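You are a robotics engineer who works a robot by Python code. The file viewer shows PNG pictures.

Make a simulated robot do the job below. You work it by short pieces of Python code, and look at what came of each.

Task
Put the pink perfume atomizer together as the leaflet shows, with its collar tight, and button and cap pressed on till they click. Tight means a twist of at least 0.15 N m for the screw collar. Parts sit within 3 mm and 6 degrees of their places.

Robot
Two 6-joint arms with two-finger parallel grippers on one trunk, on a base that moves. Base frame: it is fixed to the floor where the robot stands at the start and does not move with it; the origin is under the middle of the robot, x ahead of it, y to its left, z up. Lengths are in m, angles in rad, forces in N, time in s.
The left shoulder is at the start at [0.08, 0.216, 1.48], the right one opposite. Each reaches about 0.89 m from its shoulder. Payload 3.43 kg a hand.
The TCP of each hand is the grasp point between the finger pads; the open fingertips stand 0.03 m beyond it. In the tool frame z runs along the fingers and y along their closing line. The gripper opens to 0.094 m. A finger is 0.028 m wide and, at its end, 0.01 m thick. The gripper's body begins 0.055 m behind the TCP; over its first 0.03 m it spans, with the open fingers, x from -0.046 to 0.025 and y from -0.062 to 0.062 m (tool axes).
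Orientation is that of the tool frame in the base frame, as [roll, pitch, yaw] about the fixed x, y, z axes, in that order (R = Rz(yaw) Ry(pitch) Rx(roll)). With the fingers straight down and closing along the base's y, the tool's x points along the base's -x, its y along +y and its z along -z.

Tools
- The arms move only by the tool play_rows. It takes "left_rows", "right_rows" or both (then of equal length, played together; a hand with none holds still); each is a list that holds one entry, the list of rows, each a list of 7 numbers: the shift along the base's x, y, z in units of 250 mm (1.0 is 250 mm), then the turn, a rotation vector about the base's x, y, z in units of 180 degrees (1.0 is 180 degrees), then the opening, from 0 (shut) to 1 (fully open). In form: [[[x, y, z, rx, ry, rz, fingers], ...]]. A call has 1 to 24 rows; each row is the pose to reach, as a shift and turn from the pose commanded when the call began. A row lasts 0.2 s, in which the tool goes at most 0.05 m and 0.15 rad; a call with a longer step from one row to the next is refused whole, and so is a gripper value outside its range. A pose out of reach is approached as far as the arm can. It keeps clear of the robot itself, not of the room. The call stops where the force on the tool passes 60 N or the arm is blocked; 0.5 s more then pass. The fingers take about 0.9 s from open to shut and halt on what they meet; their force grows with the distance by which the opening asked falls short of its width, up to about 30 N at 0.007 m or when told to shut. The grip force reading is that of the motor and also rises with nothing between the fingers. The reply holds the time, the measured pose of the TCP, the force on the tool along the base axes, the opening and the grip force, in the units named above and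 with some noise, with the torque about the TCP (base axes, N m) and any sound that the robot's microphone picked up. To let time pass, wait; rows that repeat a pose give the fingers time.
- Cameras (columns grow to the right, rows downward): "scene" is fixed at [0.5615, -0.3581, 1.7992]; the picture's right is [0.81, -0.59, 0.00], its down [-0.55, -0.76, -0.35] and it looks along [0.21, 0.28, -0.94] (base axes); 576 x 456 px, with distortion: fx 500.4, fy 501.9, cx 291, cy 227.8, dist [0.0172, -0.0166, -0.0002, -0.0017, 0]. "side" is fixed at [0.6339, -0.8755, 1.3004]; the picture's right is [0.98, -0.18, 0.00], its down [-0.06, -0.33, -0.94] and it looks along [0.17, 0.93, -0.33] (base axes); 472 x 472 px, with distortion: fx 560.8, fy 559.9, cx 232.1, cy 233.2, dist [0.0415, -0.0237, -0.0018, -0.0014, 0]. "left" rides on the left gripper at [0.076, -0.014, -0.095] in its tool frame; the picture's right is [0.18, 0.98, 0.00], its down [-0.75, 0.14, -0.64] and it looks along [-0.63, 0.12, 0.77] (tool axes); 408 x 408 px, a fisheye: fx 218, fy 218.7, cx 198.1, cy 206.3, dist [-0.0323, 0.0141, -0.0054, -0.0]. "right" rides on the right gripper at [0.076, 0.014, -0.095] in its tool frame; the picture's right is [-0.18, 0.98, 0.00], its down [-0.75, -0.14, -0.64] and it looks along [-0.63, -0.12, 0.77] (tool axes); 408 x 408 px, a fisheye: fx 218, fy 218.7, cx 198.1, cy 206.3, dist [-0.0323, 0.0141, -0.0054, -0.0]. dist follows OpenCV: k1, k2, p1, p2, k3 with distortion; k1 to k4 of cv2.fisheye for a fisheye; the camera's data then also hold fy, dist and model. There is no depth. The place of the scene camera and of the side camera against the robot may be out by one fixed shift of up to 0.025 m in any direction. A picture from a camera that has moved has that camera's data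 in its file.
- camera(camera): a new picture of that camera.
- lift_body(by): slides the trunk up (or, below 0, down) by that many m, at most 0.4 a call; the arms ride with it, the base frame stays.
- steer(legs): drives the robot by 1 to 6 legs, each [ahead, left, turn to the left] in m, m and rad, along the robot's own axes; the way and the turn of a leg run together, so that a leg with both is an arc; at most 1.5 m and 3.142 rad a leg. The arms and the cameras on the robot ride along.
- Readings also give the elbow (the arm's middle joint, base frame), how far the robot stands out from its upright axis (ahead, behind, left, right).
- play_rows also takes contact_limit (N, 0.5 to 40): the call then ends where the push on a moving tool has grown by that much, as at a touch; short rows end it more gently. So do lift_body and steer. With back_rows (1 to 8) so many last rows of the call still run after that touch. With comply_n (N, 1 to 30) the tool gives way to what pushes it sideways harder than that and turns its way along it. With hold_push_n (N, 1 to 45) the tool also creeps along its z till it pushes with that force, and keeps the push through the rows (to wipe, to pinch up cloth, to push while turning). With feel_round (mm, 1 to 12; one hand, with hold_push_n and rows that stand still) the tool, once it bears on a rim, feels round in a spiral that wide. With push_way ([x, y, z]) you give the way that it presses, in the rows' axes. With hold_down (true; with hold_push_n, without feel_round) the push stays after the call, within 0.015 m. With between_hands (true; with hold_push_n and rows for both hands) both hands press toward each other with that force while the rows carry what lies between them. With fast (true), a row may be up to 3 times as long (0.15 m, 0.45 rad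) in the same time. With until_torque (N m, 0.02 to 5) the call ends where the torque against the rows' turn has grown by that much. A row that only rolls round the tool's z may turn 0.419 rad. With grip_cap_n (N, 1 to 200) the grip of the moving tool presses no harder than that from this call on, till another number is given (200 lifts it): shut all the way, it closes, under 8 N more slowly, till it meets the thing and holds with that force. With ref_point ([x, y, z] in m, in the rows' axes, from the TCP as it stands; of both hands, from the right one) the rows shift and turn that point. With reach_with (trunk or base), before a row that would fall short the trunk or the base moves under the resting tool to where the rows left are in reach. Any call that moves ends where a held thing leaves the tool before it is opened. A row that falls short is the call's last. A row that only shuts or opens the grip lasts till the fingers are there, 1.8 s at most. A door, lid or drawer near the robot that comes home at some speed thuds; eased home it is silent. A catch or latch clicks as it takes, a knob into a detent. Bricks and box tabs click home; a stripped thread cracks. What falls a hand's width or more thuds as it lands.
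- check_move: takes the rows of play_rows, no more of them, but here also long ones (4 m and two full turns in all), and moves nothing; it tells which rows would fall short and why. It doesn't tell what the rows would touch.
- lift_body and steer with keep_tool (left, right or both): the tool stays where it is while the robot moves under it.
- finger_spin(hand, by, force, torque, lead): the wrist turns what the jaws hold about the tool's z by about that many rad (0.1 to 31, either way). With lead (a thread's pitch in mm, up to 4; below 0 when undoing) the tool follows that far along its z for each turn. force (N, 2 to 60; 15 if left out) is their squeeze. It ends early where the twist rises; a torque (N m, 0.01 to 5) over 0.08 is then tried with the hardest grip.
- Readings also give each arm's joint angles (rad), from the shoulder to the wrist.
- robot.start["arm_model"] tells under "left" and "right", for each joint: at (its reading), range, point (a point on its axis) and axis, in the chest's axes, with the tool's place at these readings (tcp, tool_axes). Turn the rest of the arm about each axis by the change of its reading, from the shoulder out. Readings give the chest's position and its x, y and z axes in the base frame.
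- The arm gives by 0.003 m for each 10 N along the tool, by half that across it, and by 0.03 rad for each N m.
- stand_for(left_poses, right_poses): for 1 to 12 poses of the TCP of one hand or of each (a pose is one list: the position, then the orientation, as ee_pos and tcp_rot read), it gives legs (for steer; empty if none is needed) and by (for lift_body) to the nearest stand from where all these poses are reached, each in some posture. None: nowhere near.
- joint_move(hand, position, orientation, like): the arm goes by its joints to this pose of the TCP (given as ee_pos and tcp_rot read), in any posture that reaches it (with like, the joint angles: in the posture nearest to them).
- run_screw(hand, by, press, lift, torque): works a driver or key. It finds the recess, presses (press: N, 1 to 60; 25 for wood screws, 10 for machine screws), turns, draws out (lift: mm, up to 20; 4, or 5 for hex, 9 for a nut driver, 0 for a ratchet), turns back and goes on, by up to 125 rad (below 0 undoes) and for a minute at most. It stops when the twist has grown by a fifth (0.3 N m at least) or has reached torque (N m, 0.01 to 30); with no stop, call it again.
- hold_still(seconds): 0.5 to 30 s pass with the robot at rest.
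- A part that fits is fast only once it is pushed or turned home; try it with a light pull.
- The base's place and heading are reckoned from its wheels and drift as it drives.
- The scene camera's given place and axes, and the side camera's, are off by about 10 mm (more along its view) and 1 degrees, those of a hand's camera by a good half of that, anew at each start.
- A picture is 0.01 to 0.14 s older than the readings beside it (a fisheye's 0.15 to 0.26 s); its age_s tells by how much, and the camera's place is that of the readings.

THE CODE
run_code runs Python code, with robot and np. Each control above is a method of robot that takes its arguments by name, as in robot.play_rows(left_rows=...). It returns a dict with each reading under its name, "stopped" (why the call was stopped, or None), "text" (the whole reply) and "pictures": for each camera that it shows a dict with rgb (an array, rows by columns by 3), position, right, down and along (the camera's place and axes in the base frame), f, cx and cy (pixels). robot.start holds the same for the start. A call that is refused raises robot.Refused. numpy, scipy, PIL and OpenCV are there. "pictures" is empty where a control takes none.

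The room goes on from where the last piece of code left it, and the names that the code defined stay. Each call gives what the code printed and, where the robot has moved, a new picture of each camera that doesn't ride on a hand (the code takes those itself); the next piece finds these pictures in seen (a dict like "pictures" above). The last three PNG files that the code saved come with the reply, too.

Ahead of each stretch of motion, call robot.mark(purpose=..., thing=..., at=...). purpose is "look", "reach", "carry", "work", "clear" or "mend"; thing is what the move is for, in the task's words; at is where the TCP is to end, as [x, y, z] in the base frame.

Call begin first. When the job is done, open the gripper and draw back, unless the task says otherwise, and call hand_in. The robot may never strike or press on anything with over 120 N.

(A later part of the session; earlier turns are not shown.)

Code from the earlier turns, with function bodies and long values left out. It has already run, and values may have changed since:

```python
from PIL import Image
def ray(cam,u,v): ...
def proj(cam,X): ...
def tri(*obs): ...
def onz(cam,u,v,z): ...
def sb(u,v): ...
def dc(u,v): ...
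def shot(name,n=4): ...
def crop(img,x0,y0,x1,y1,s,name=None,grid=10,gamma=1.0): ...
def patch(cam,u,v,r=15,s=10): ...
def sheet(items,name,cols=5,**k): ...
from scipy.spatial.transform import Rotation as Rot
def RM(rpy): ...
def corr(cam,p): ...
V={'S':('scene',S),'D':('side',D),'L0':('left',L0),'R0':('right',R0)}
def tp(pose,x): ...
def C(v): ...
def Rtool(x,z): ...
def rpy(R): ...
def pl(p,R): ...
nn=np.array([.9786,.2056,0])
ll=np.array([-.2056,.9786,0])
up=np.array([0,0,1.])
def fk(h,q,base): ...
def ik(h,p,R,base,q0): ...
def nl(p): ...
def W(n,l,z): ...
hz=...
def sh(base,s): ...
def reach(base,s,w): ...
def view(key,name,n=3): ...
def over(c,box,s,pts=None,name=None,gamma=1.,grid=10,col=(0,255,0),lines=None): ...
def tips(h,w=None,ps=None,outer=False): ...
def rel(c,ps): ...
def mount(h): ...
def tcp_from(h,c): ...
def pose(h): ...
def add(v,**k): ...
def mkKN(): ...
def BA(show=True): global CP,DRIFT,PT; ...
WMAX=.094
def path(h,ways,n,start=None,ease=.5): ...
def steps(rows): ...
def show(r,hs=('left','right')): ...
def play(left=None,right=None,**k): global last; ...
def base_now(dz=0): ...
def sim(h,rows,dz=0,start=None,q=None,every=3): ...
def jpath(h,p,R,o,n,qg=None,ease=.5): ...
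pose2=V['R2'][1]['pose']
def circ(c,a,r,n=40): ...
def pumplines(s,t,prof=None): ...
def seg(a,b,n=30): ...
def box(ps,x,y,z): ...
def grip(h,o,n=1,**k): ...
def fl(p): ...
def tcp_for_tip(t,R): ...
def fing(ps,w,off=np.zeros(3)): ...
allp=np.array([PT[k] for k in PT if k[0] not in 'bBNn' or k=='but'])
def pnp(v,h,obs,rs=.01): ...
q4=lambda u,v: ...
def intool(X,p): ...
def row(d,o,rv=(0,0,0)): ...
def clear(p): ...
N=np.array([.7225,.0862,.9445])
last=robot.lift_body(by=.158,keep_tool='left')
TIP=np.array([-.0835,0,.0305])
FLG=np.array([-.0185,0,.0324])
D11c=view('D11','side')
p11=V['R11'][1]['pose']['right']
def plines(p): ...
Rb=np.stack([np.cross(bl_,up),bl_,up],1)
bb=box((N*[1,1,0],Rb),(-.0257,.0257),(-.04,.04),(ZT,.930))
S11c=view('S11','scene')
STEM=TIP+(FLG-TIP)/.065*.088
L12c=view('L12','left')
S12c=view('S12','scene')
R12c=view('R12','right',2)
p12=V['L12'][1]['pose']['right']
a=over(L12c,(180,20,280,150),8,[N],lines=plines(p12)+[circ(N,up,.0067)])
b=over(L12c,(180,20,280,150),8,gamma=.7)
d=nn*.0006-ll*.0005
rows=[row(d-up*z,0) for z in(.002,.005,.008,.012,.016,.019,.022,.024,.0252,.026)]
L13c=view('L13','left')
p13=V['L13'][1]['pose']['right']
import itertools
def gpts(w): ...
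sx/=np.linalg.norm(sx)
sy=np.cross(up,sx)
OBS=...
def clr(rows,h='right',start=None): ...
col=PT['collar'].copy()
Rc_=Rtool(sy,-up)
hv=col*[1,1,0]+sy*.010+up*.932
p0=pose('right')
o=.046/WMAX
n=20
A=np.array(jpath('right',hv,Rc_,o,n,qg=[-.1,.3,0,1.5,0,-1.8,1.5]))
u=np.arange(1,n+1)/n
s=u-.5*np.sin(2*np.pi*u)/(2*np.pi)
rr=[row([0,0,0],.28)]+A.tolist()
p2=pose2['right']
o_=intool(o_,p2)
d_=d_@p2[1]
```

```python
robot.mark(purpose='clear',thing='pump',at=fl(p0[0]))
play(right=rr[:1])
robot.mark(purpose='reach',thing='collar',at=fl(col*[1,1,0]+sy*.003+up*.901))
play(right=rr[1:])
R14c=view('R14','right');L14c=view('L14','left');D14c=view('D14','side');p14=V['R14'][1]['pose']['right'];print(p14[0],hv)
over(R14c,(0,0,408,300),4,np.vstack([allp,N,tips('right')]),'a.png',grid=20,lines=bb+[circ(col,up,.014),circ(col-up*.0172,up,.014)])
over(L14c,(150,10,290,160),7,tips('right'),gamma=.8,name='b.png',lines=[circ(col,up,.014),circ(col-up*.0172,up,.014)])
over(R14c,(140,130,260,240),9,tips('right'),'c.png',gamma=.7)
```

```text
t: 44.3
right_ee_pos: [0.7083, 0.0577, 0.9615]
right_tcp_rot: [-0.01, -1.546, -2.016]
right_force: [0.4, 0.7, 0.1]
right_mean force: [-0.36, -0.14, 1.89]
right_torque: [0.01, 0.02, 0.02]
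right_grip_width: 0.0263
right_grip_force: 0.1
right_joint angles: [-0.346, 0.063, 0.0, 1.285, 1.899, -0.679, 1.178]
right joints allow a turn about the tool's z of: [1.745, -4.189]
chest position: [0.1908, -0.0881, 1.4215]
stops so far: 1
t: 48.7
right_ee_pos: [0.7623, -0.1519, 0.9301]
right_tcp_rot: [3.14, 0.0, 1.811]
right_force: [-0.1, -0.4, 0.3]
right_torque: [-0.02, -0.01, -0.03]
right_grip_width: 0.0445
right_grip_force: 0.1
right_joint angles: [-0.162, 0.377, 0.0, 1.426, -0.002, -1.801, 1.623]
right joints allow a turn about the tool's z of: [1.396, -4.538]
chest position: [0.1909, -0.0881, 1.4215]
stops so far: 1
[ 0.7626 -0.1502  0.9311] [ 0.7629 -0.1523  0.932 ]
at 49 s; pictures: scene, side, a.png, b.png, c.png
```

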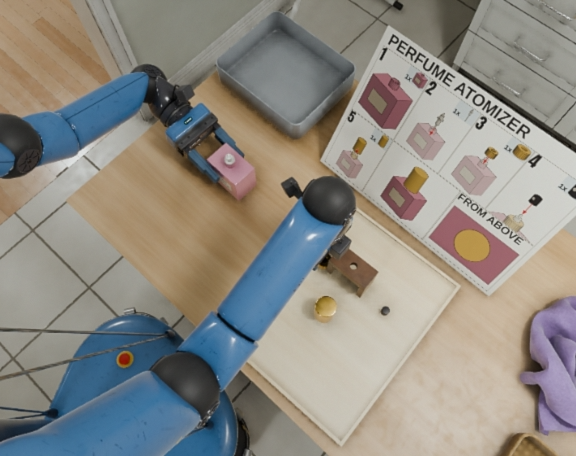

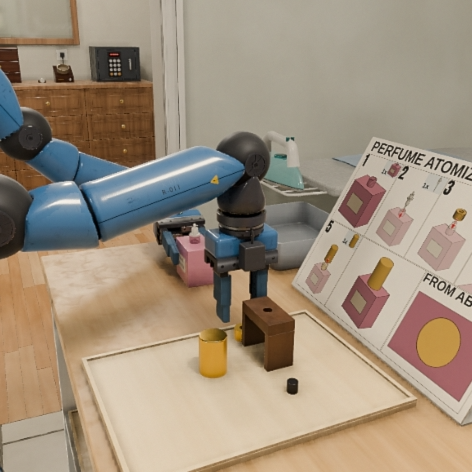

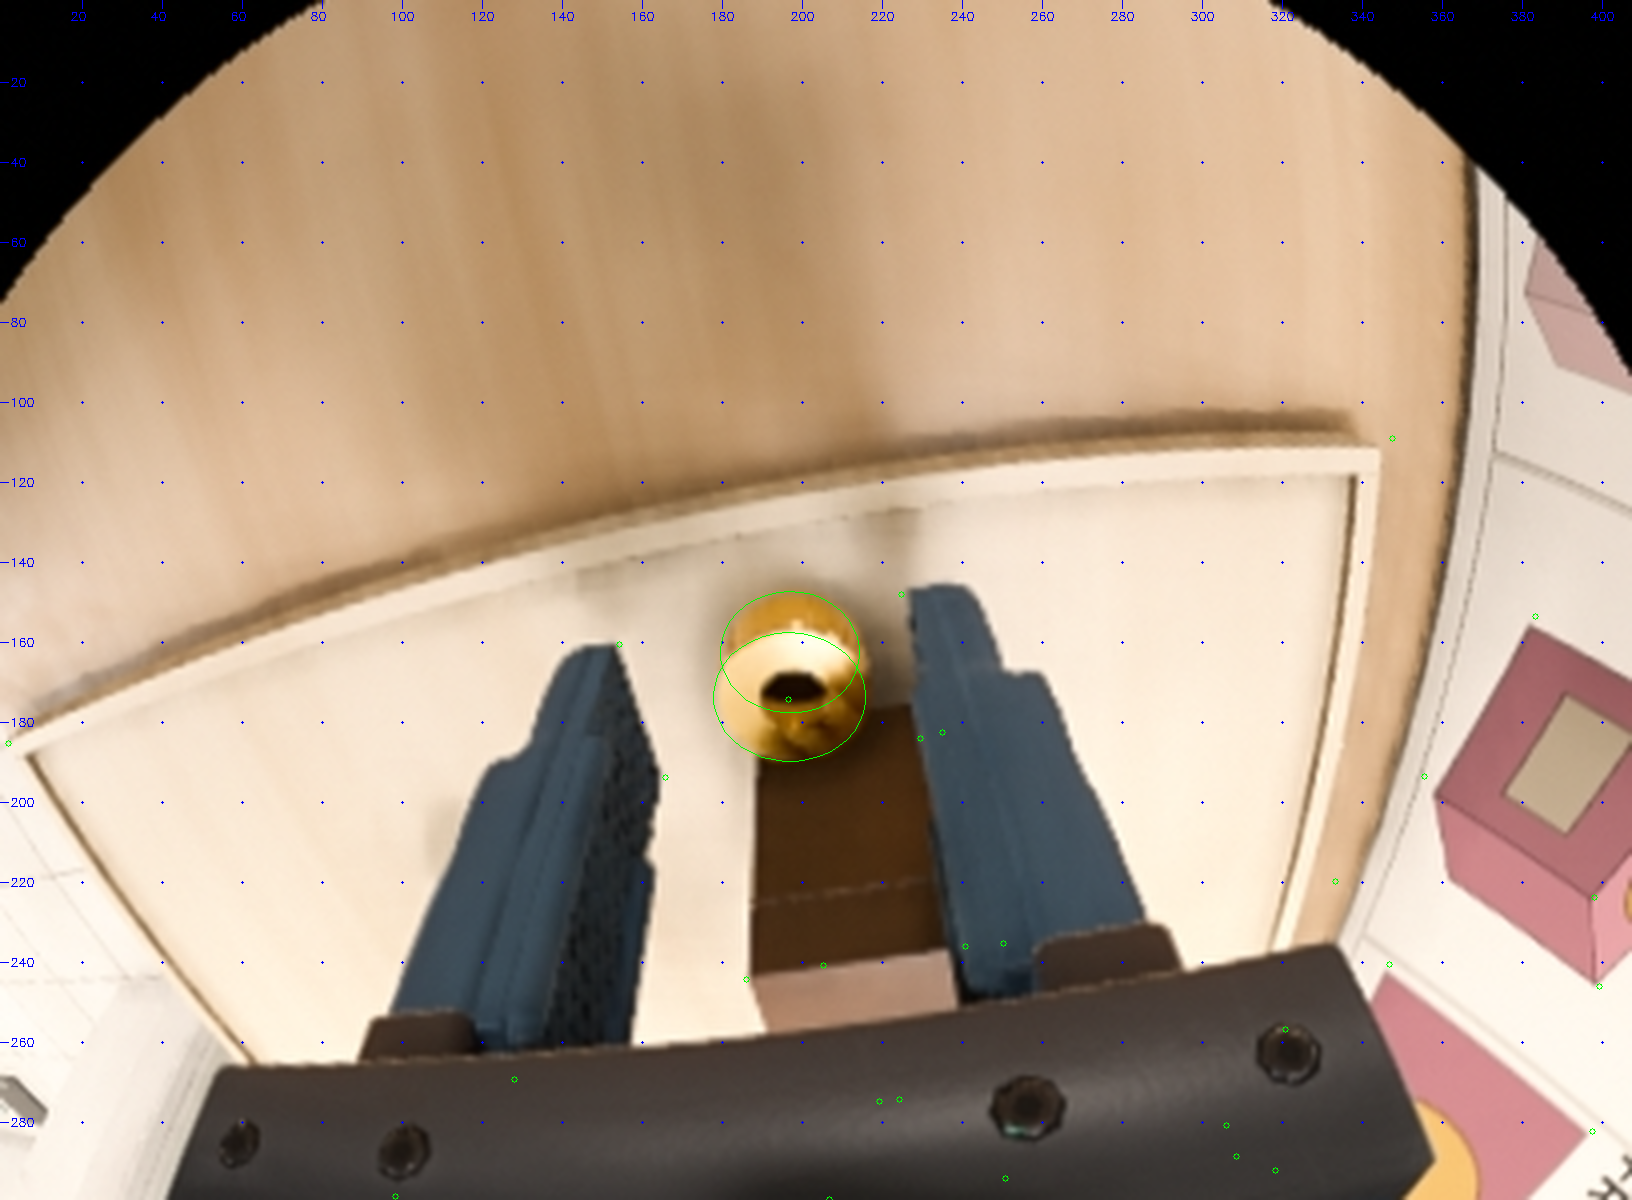

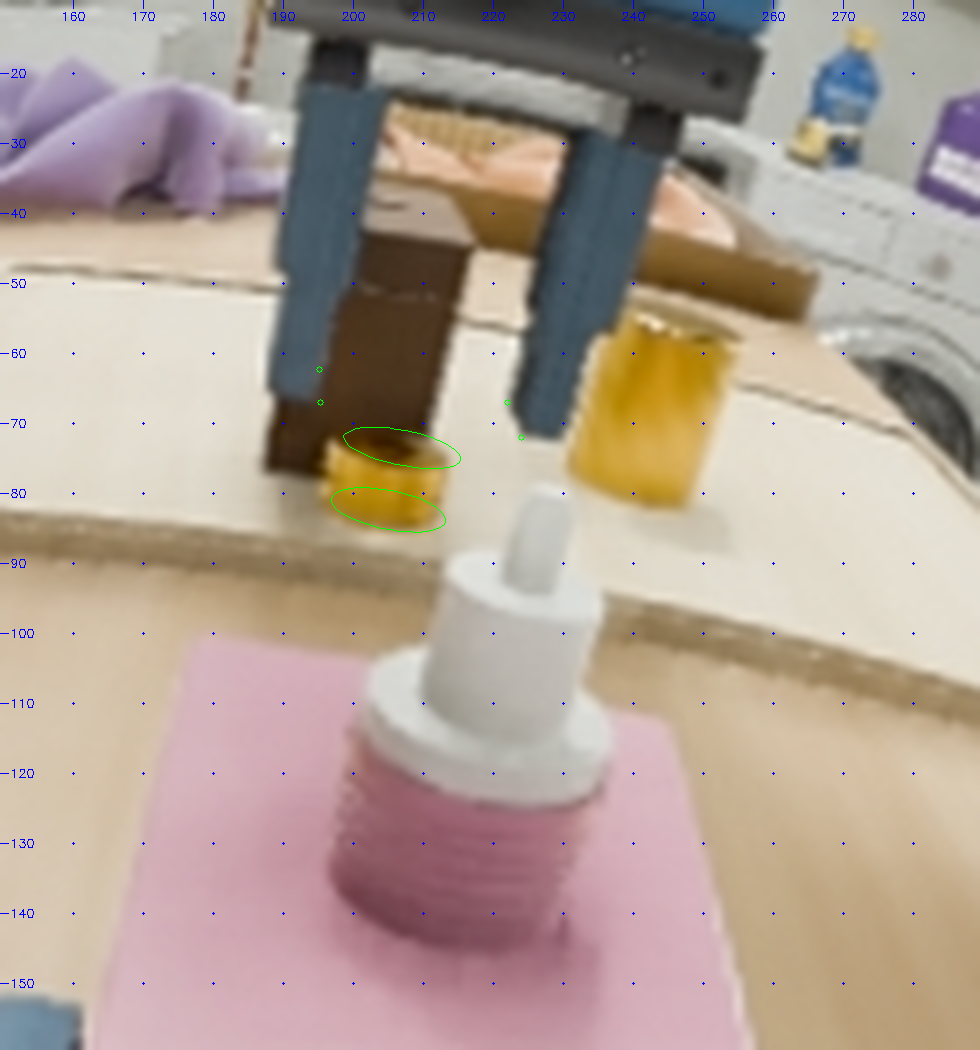

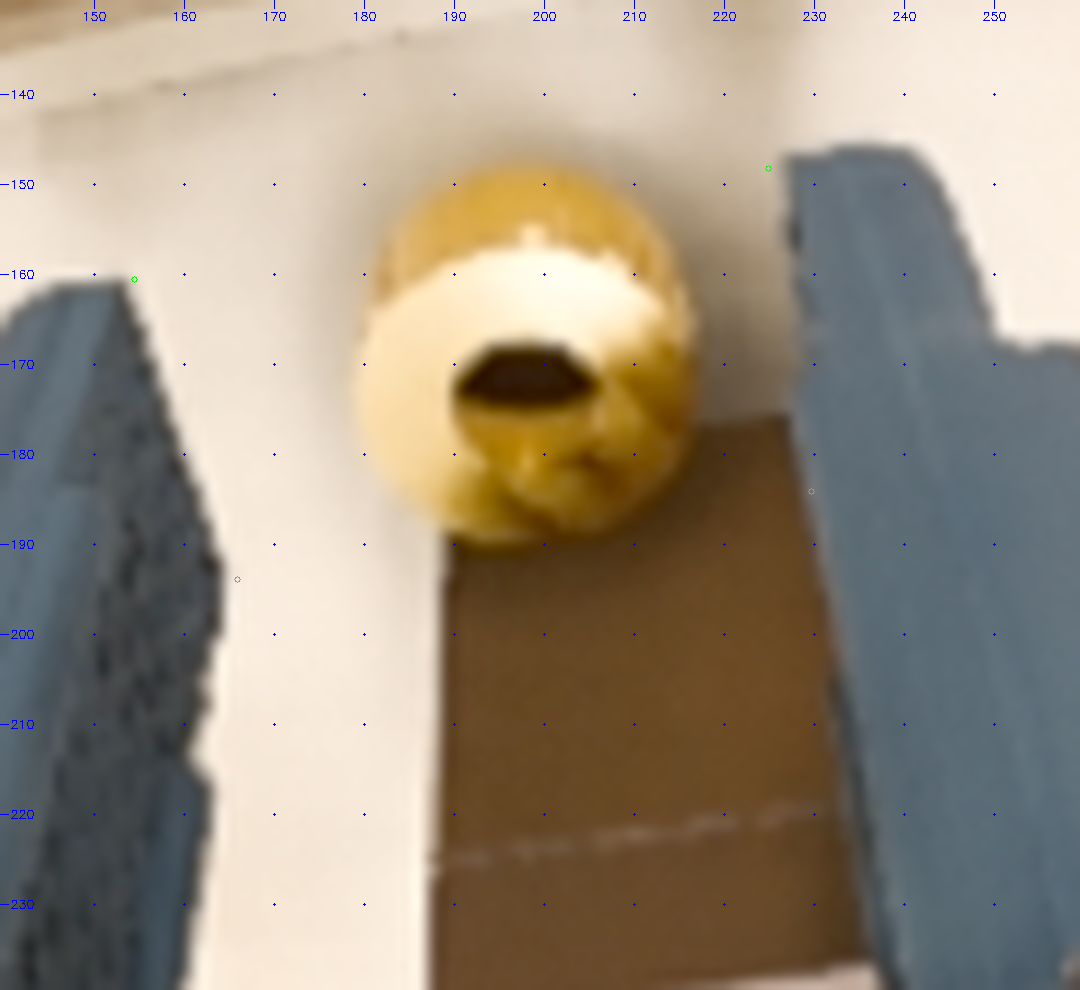

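```python
c14=onz(R14c,198,173.8,.8854);print(c14,col)
print('stand face dist',(c14-onz(R14c,187.3,243,.9375))@sy)
tg=c14*[1,1,0]+sy*.003-sx*.0004+up*.9022
rr=path('right',[(tg+up*.008+sy*.001,Rc_,.42),(tg,Rc_,.40)],5);clr(rr)
robot.mark(purpose='reach',thing='collar',at=fl(tg))
play(right=rr)
print(pose('right')[0]-tg)
if last['stopped'] is None and np.linalg.norm(last['right_force'])<3: grip('right',0,grip_cap_n=14)
R15c=view('R15','right');L15c=view('L15','left');p15=V['R15'][1]['pose']['right'];print(intool(c14,p15))
over(R15c,(140,130,260,240),9,tips('right'),'a.png',gamma=.7,lines=[circ(c14,up,.014),circ(c14-up*.0172,up,.014)])
over(L15c,(170,40,250,110),12,tips('right'),gamma=.8,name='b.png')
```

```text
[ 0.7662 -0.1614  0.8854] [ 0.7653 -0.162   0.8854]
stand face dist 0.014163299878648155
stand [9, 6, 4, 3, 2]
cap [44, 42, 40, 39, 39]
bottle [121, 119, 117, 114, 112]
pump [133, 134, 135, 135, 134]
table [29, 23, 14, 7, 4]
t: 50.2
right_ee_pos: [0.7669, -0.1609, 0.8994]
right_tcp_rot: [3.141, 0.002, 1.82]
right_force: [-0.4, -0.7, -0.2]
right_torque: [-0.01, -0.03, 0.02]
right_grip_width: 0.0384
right_grip_force: 0.0
right_joint angles: [-0.145, 0.375, 0.0, 1.332, 0.0, -1.707, 1.595]
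right joints allow a turn about the tool's z of: [1.396, -4.538]
chest position: [0.1908, -0.0881, 1.4215]
stops so far: 1
[ 0.0018 -0.0013 -0.0013]
t: 51.4
right_ee_pos: [0.7668, -0.1609, 0.8998]
right_tcp_rot: [3.141, 0.002, 1.82]
right_force: [0.1, -0.1, -0.2]
right_mean force: [0.02, 0.2, 0.03]
right_torque: [0.01, -0.01, 0.03]
right_grip_width: 0.027
right_grip_force: 11.6
right_joint angles: [-0.145, 0.375, 0.0, 1.333, 0.0, -1.709, 1.595]
right joints allow a turn about the tool's z of: [1.396, -4.538]
chest position: [0.1908, -0.088, 1.4215]
stops so far: 1
[-0.0013 -0.0009  0.0159]
at 51 s; pictures: scene, side, a.png, b.png
```

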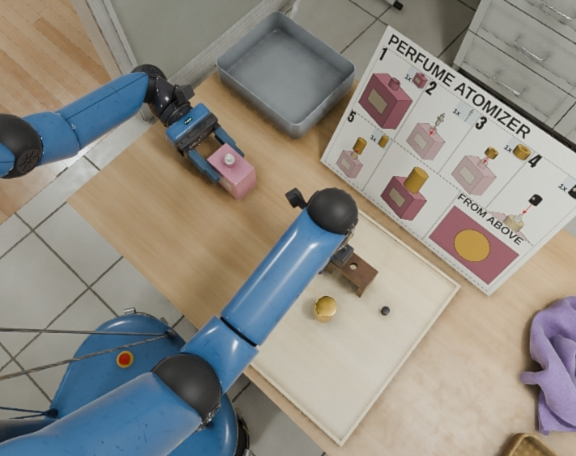

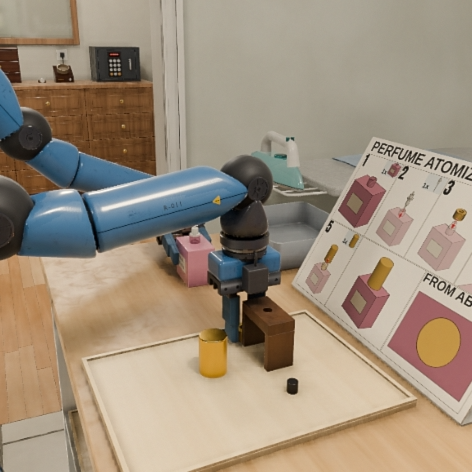

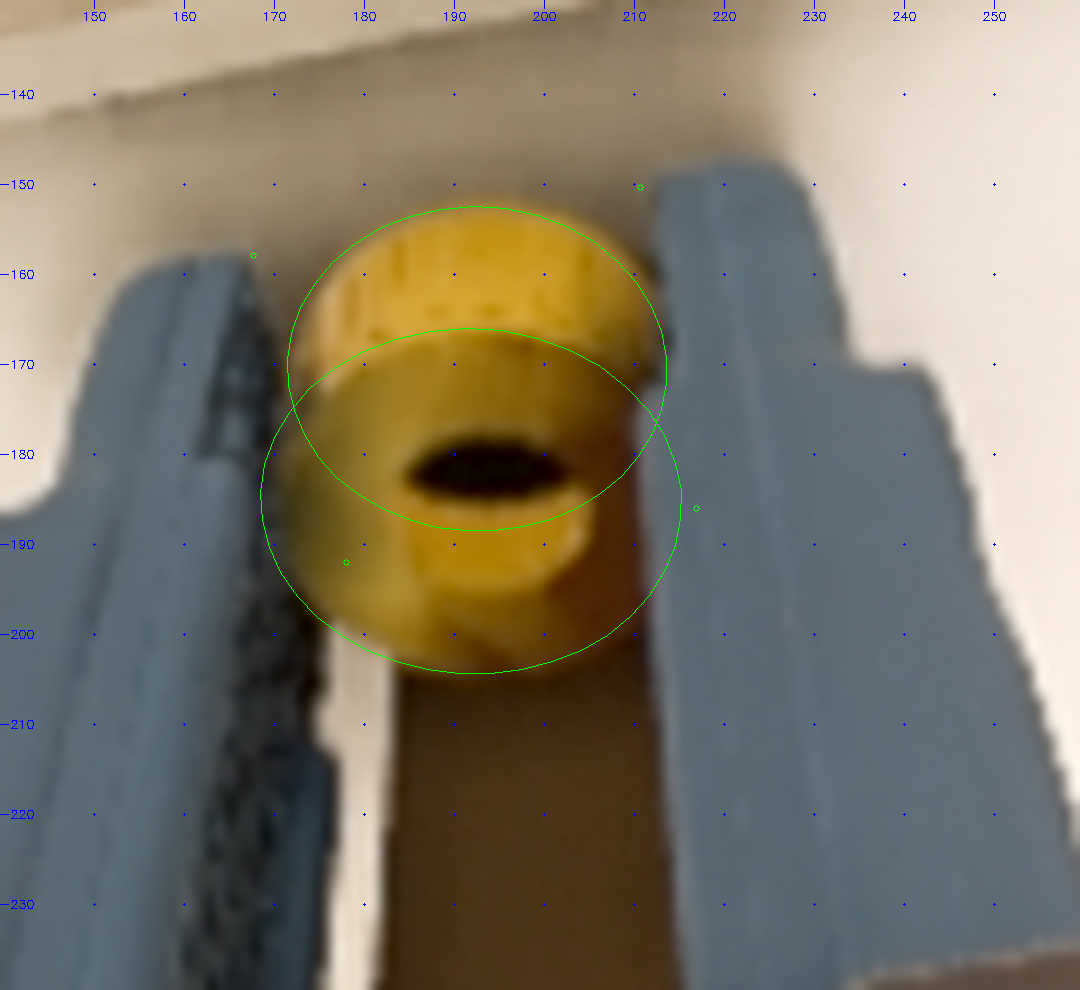

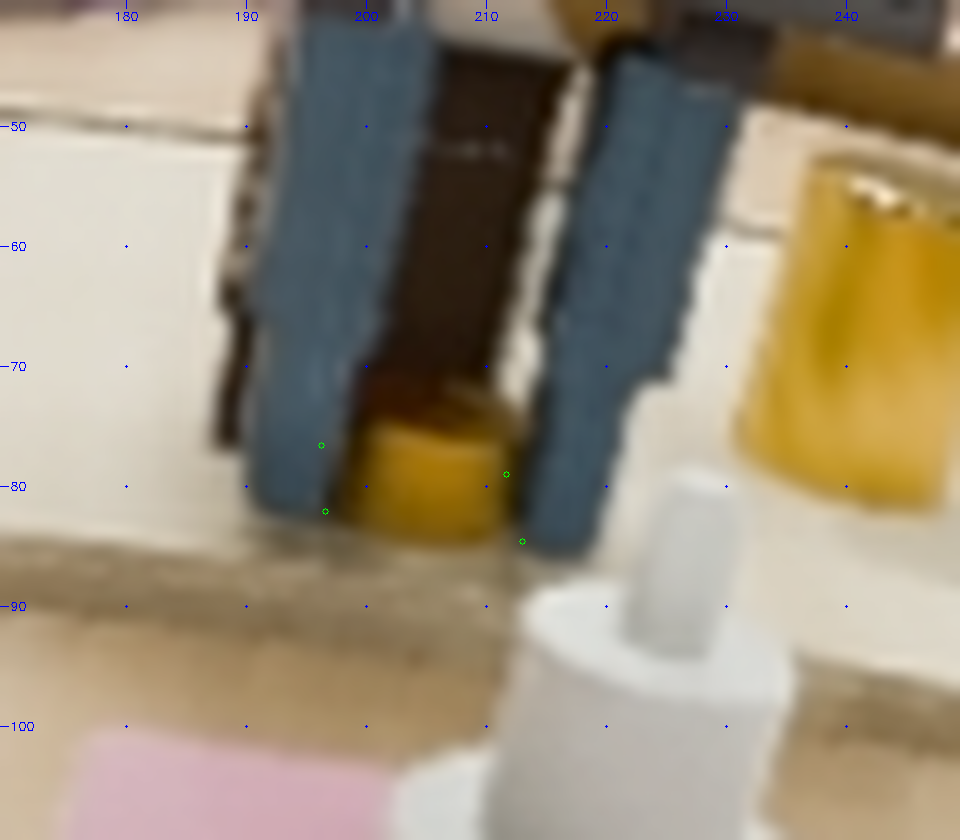

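```python
CT=np.array([-.0015,0,.016]);CB=np.array([-.0015,0,.0332])
Rs=Rtool(hz(215),-up)
Rz=lambda a:Rot.from_rotvec([0,0,a]).as_matrix()
hv=N+up*.0265-Rs@CB
p0=pose('right')
rr=path('right',[(p0[0]+sy*.02+up*.022,Rz(.08)@p0[1],0),(hv-ll*.06+up*.003,Rz(-.45)@Rs,0),(hv,Rs,0)],21,ease=.3);print(steps(rr))
clr([w[:6]+[.29] for w in rr]);sim('right',rr,every=4)
if steps(rr)[1]<.15:
    robot.mark(purpose='carry',thing='collar',at=fl(hv-up*.03))
    play(right=rr)
R16c=view('R16','right');L16c=view('L16','left');D16c=view('D16','side');p16=V['R16'][1]['pose']['right'];print(tp(p16,CB)-N)
def clines(p): return [circ(tp(p,CT),p[1][:,2],.014),circ(tp(p,CB),p[1][:,2],.014)]
pul=pumplines(N+up*.023,N-up*.065)[:6]
a=over(R16c,(140,110,260,230),7,None,gamma=.7,lines=clines(p16)+pul+bb)
b=over(L16c,(180,10,300,130),7,None,gamma=.8,lines=clines(p16)+pul)
Image.fromarray(np.hstack([a,b])).save('a.png')
over(D16c,(165,185,225,255),14,None,gamma=.8,name='b.png',lines=clines(p16)+pul)
```

```text
(np.float64(0.02570730994676217), np.float64(0.13590265383209923))
stand [17, 28, 37, 46, 56, 67, 78, 90, 101, 113, 125, 138, 151, 165, 177, 188, 199, 209, 219, 229, 239]
cap [55, 64, 75, 86, 97, 110, 122, 135, 148, 161, 174, 187, 198, 209, 220, 231, 242, 253, 264, 274, 283]
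bottle [109, 106, 106, 108, 112, 108, 97, 85, 76, 68, 61, 56, 52, 49, 47, 47, 47, 46, 46, 45, 44]
pump [121, 111, 104, 99, 98, 100, 106, 113, 100, 90, 80, 72, 63, 51, 39, 26, 14, 8, 8, 7, 9]
table [22, 31, 39, 47, 55, 64, 72, 80, 87, 93, 99, 103, 106, 108, 108, 108, 108, 108, 108, 107, 105]
0 [-0.18  0.38  0.    1.39 -0.   -1.77  1.57] 0.0 tcp [ 0.717 -0.297  0.921] wrist [ 0.717 -0.297  1.126] elbow [ 0.4   -0.329  1.099]
4 [-0.27  0.42  0.    1.44 -0.   -1.86  1.34] 0.0 tcp [ 0.718 -0.25   0.954] wrist [ 0.718 -0.25   1.159] elbow [ 0.409 -0.311  1.105]
8 [-0.36  0.47  0.    1.45  0.   -1.92  0.96] 0.0 tcp [ 0.72  -0.203  0.986] wrist [ 0.72  -0.203  1.191] elbow [ 0.422 -0.291  1.116]
12 [-0.44  0.53  0.    1.41  0.   -1.94  0.51] 0.0 tcp [ 0.723 -0.157  1.004] wrist [ 0.723 -0.157  1.209] elbow [ 0.434 -0.268  1.129]
16 [-0.53  0.6   0.    1.31  0.   -1.9   0.15] 0.0 tcp [ 0.724 -0.108  1.007] wrist [ 0.724 -0.108  1.212] elbow [ 0.443 -0.244  1.143]
20 [-0.6   0.66  0.    1.19  0.   -1.85 -0.09] 0.0 tcp [ 0.724 -0.065  1.004] wrist [ 0.724 -0.065  1.209] elbow [ 0.45  -0.222  1.158]
t: 55.9
right_ee_pos: [0.7208, 0.0848, 1.0031]
right_tcp_rot: [-3.138, -0.005, -2.328]
right_force: [0.3, 0.5, -0.4]
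right_torque: [0.04, -0.02, 0.02]
right_grip_width: 0.027
right_grip_force: 12.1
right_joint angles: [-0.597, 0.665, 0.0, 1.175, -0.003, -1.843, -0.086]
right joints allow a turn about the tool's z of: [2.967, -2.793]
chest position: [0.1908, -0.0877, 1.4215]
stops so far: 1
[0.0003 0.0005 0.0262]
at 56 s; pictures: scene, side, a.png, b.png
```

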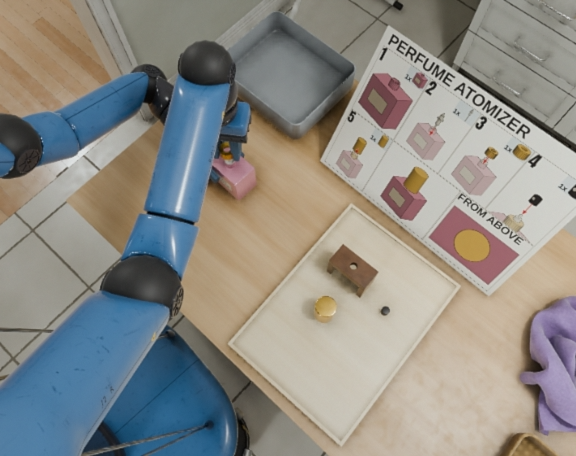

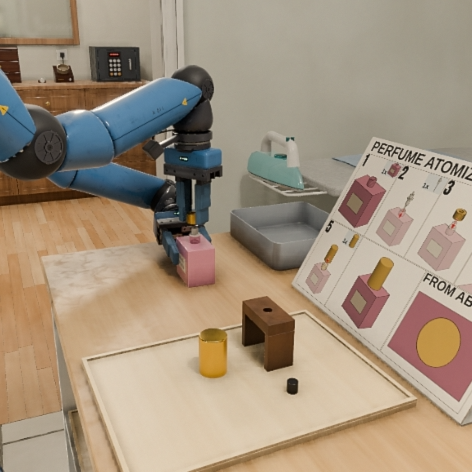

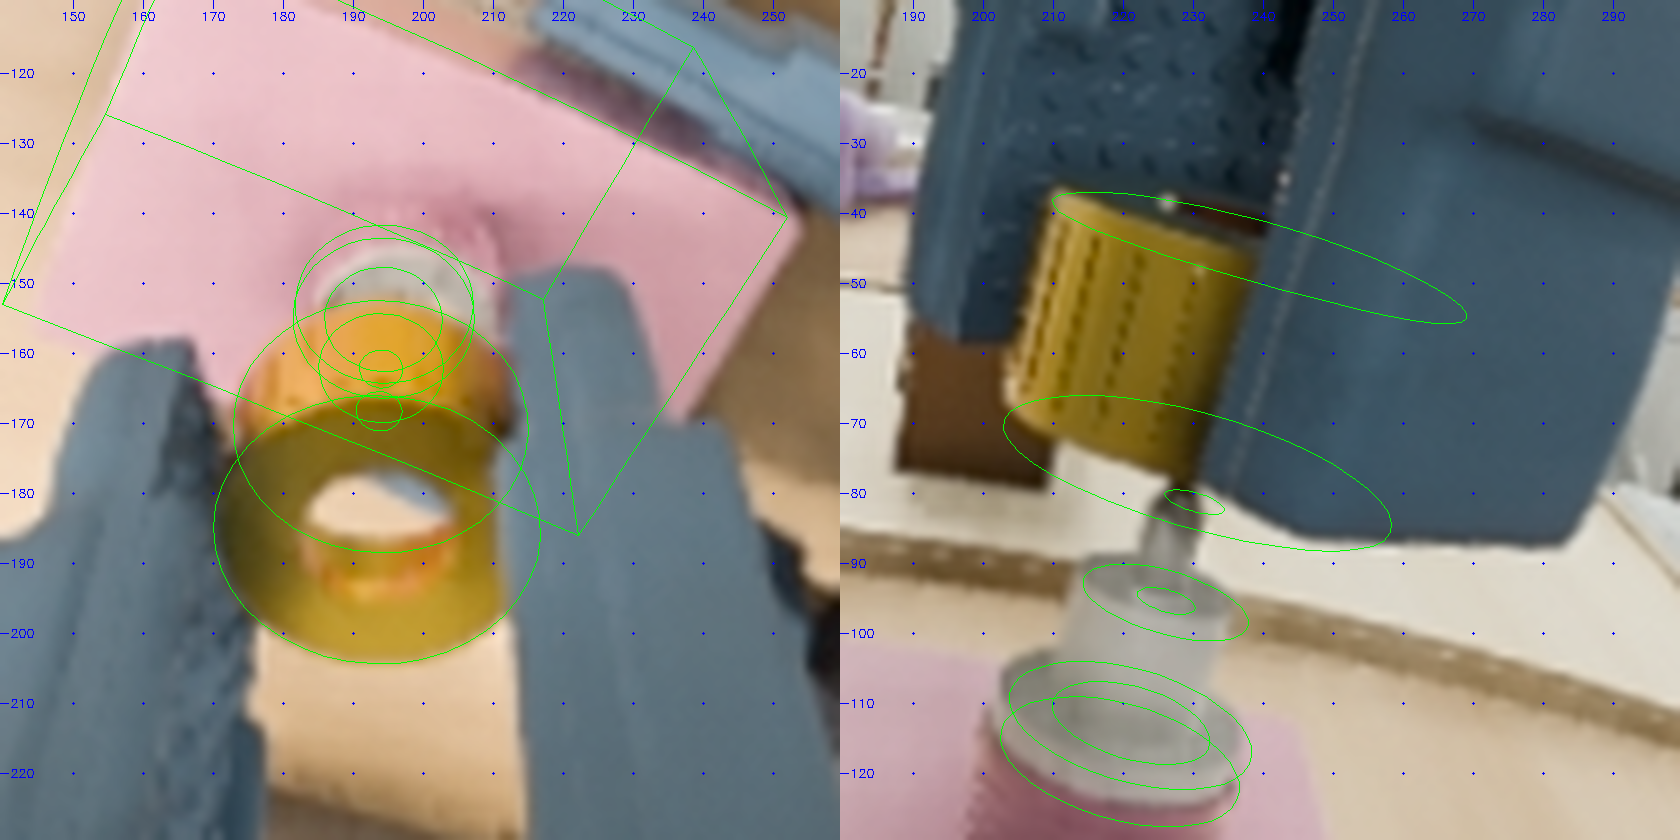

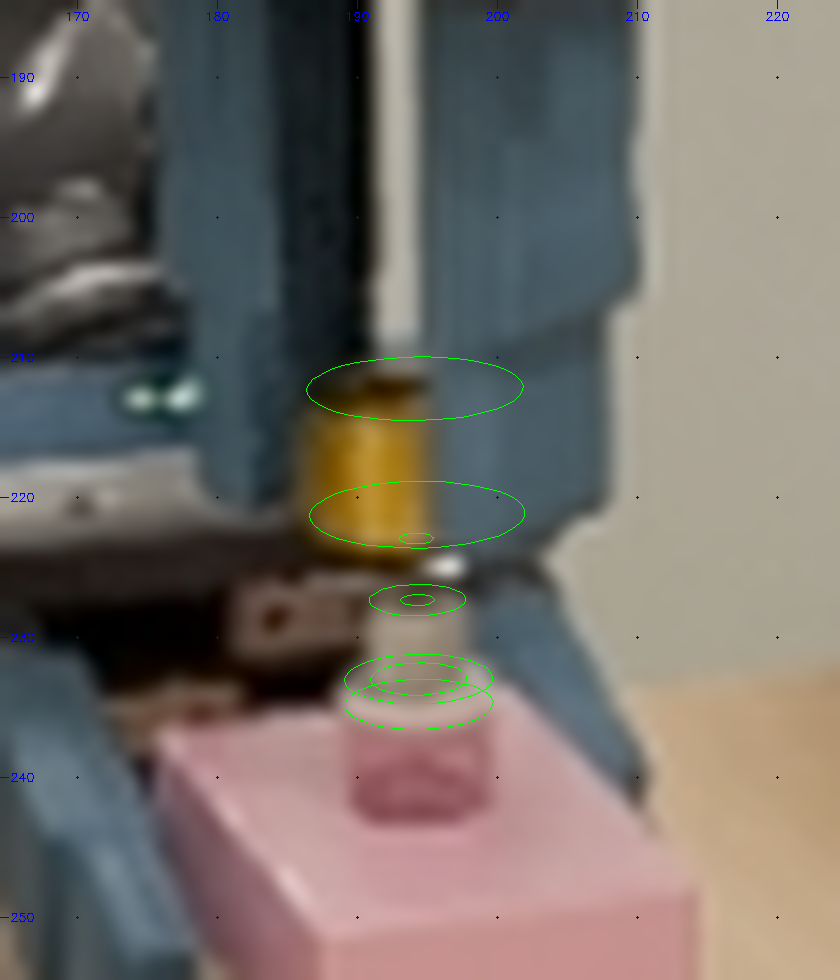

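```python
d=nn*.0003+ll*.0027
rows=[row(d*f-up*z,0) for f,z in((.6,.002),(1,.006),(1,.012),(1,.017),(1,.019))]
play(right=rows)
def look_collar(k):
    global Rk,Lk,Dk,pk
    Rk=view('R'+k,'right');Lk=view('L'+k,'left');Dk=view('D'+k,'side');pk=V['R'+k][1]['pose']['right'];print('collar bottom - N',nl(tp(pk,CB)-N))
    a=over(Rk,(120,100,280,240),6,None,gamma=.9,lines=clines(pk)+pul+bb)
    b=over(Lk,(170,40,290,160),7,None,gamma=.8,lines=clines(pk)+pul)
    Image.fromarray(np.hstack([a,b])).save('a.png')
    over(Dk,(165,195,225,265),14,None,gamma=.8,name='b.png',lines=clines(pk)+pul)
look_collar('17')
```

```text
t: 57.2
right_ee_pos: [0.7209, 0.0886, 0.9848]
right_tcp_rot: [-3.139, -0.003, -2.321]
right_force: [0.5, -0.5, 0.1]
right_torque: [0.04, -0.02, -0.03]
right_grip_width: 0.027
right_grip_force: 11.4
right_joint angles: [-0.602, 0.661, 0.0, 1.122, -0.002, -1.787, -0.087]
right joints allow a turn about the tool's z of: [2.967, -2.793]
chest position: [0.1909, -0.0881, 1.4215]
stops so far: 1
collar bottom - N [0.0009 0.0036 0.0078]
at 57 s; pictures: scene, side, a.png, b.png
```

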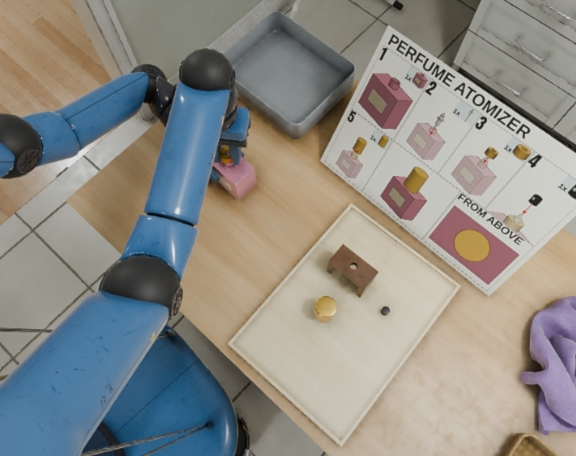

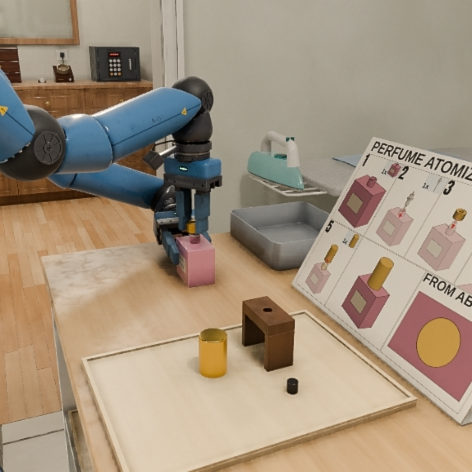

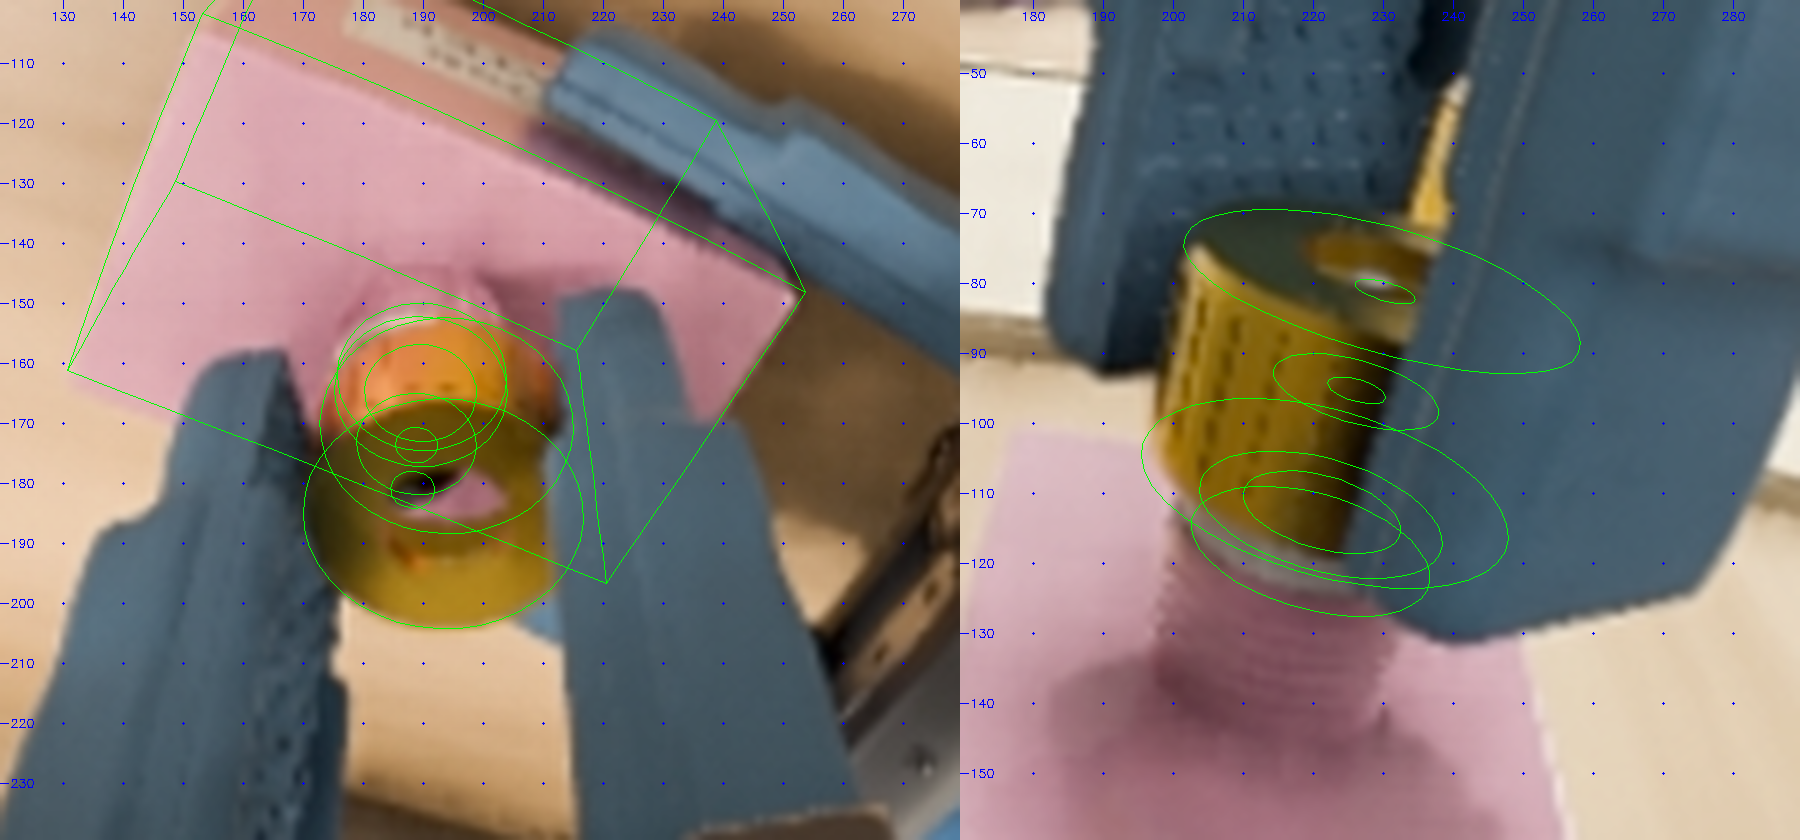

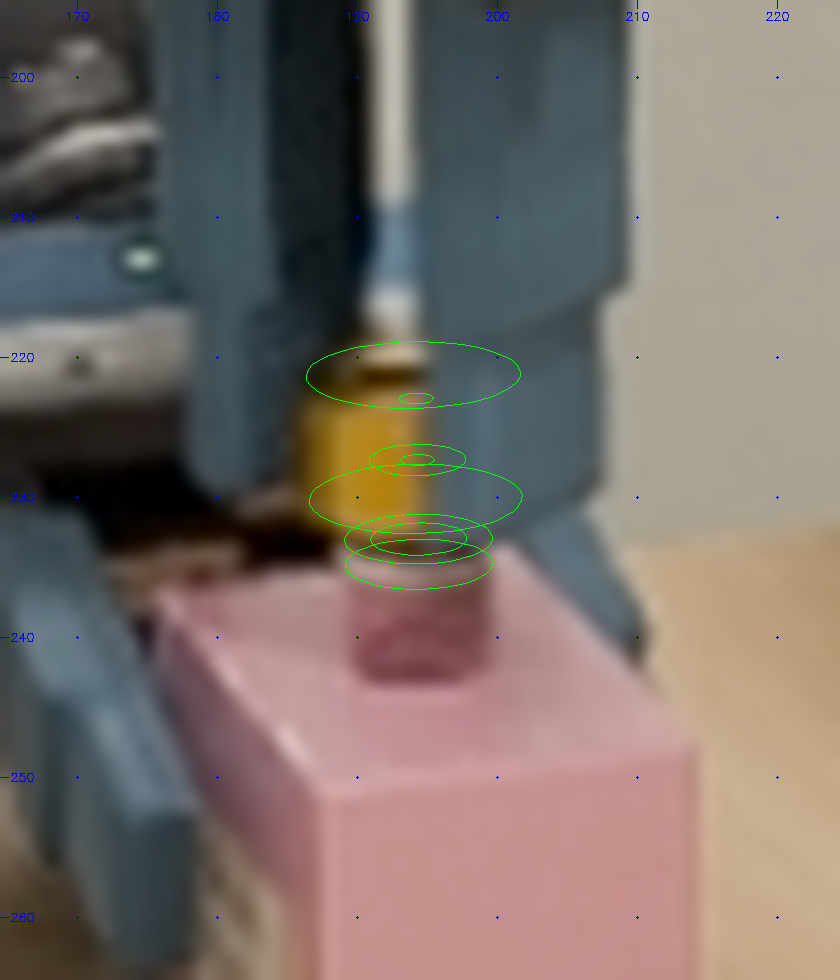

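```python
d=nn*.0006-ll*.0033
rows=[row(d*f-up*z,0) for f,z in((.7,.001),(.95,.002),(1,.0025))]
play(right=rows)
look_collar('18')
print(V['R18'][1]['age_s'],V['D18'][1]['age_s'])
```

```text
t: 58.2
right_ee_pos: [0.7222, 0.0842, 0.9823]
right_tcp_rot: [-3.139, -0.003, -2.321]
right_force: [-0.2, -0.1, -0.6]
right_torque: [0.02, -0.02, -0.01]
right_grip_width: 0.027
right_grip_force: 11.9
right_joint angles: [-0.595, 0.654, 0.0, 1.129, -0.002, -1.787, -0.094]
right joints allow a turn about the tool's z of: [2.967, -2.793]
chest position: [0.1909, -0.0879, 1.4215]
stops so far: 1
collar bottom - N [ 0.0013 -0.0013  0.005 ]
0.2 0.102
at 58 s; pictures: scene, side, a.png, b.png
```

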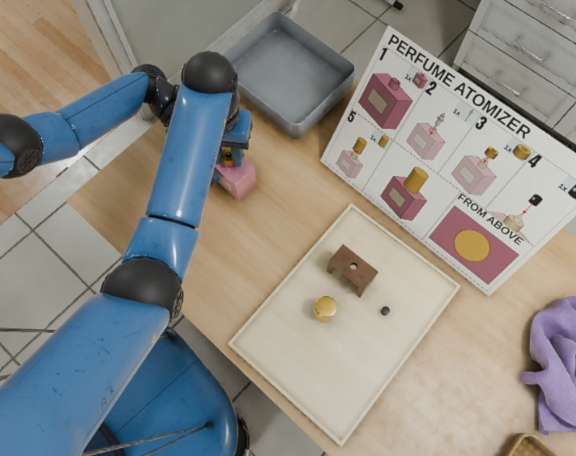

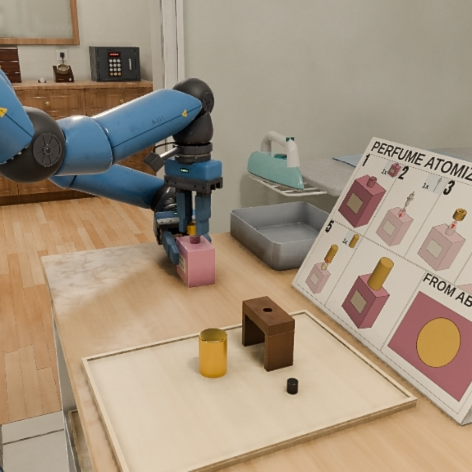

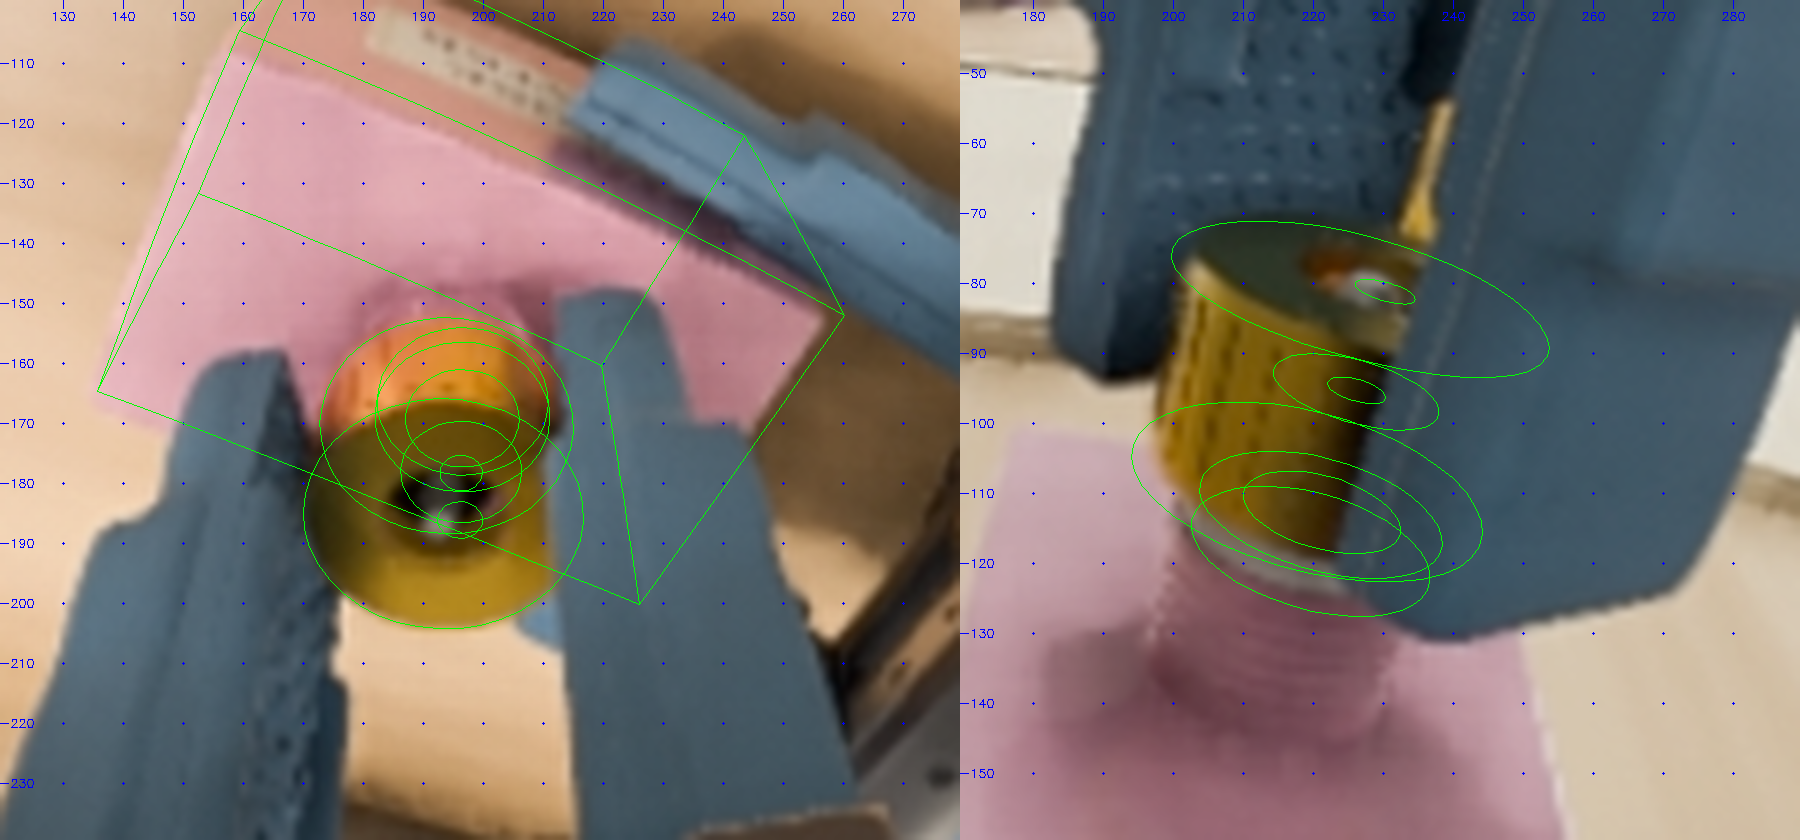

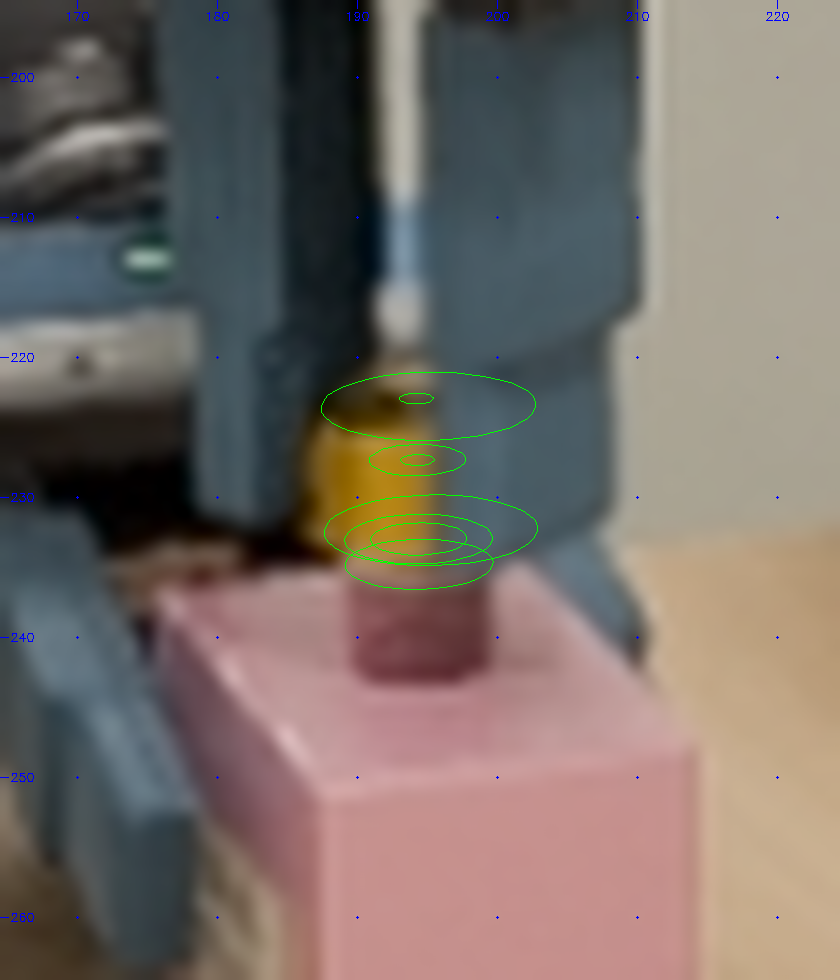

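```python
rows=[row(nn*.0002-up*z,0) for z in np.arange(.001,.0161,.001)]
play(right=rows,contact_limit=5)
look_collar('19')
```

```text
t: 61.2
right_ee_pos: [0.7207, 0.0842, 0.9735]
right_tcp_rot: [-3.141, -0.003, -2.322]
right_force: [1.2, -1.2, 0.8]
right_torque: [0.0, -0.04, -0.01]
right_grip_width: 0.0269
right_grip_force: 14.4
right_joint angles: [-0.597, 0.653, 0.0, 1.103, -0.003, -1.761, -0.091]
right joints allow a turn about the tool's z of: [2.967, -2.793]
chest position: [0.1909, -0.0885, 1.4215]
stops so far: 1
stopped in row 12 (right hand): the force on the tool changed by as much as was asked; the commanded pose now lies on the row's line, as far along as the tool got
collar bottom - N [ 0.0001 -0.0001 -0.0033]
at 61 s; pictures: scene, side, a.png, b.png
```

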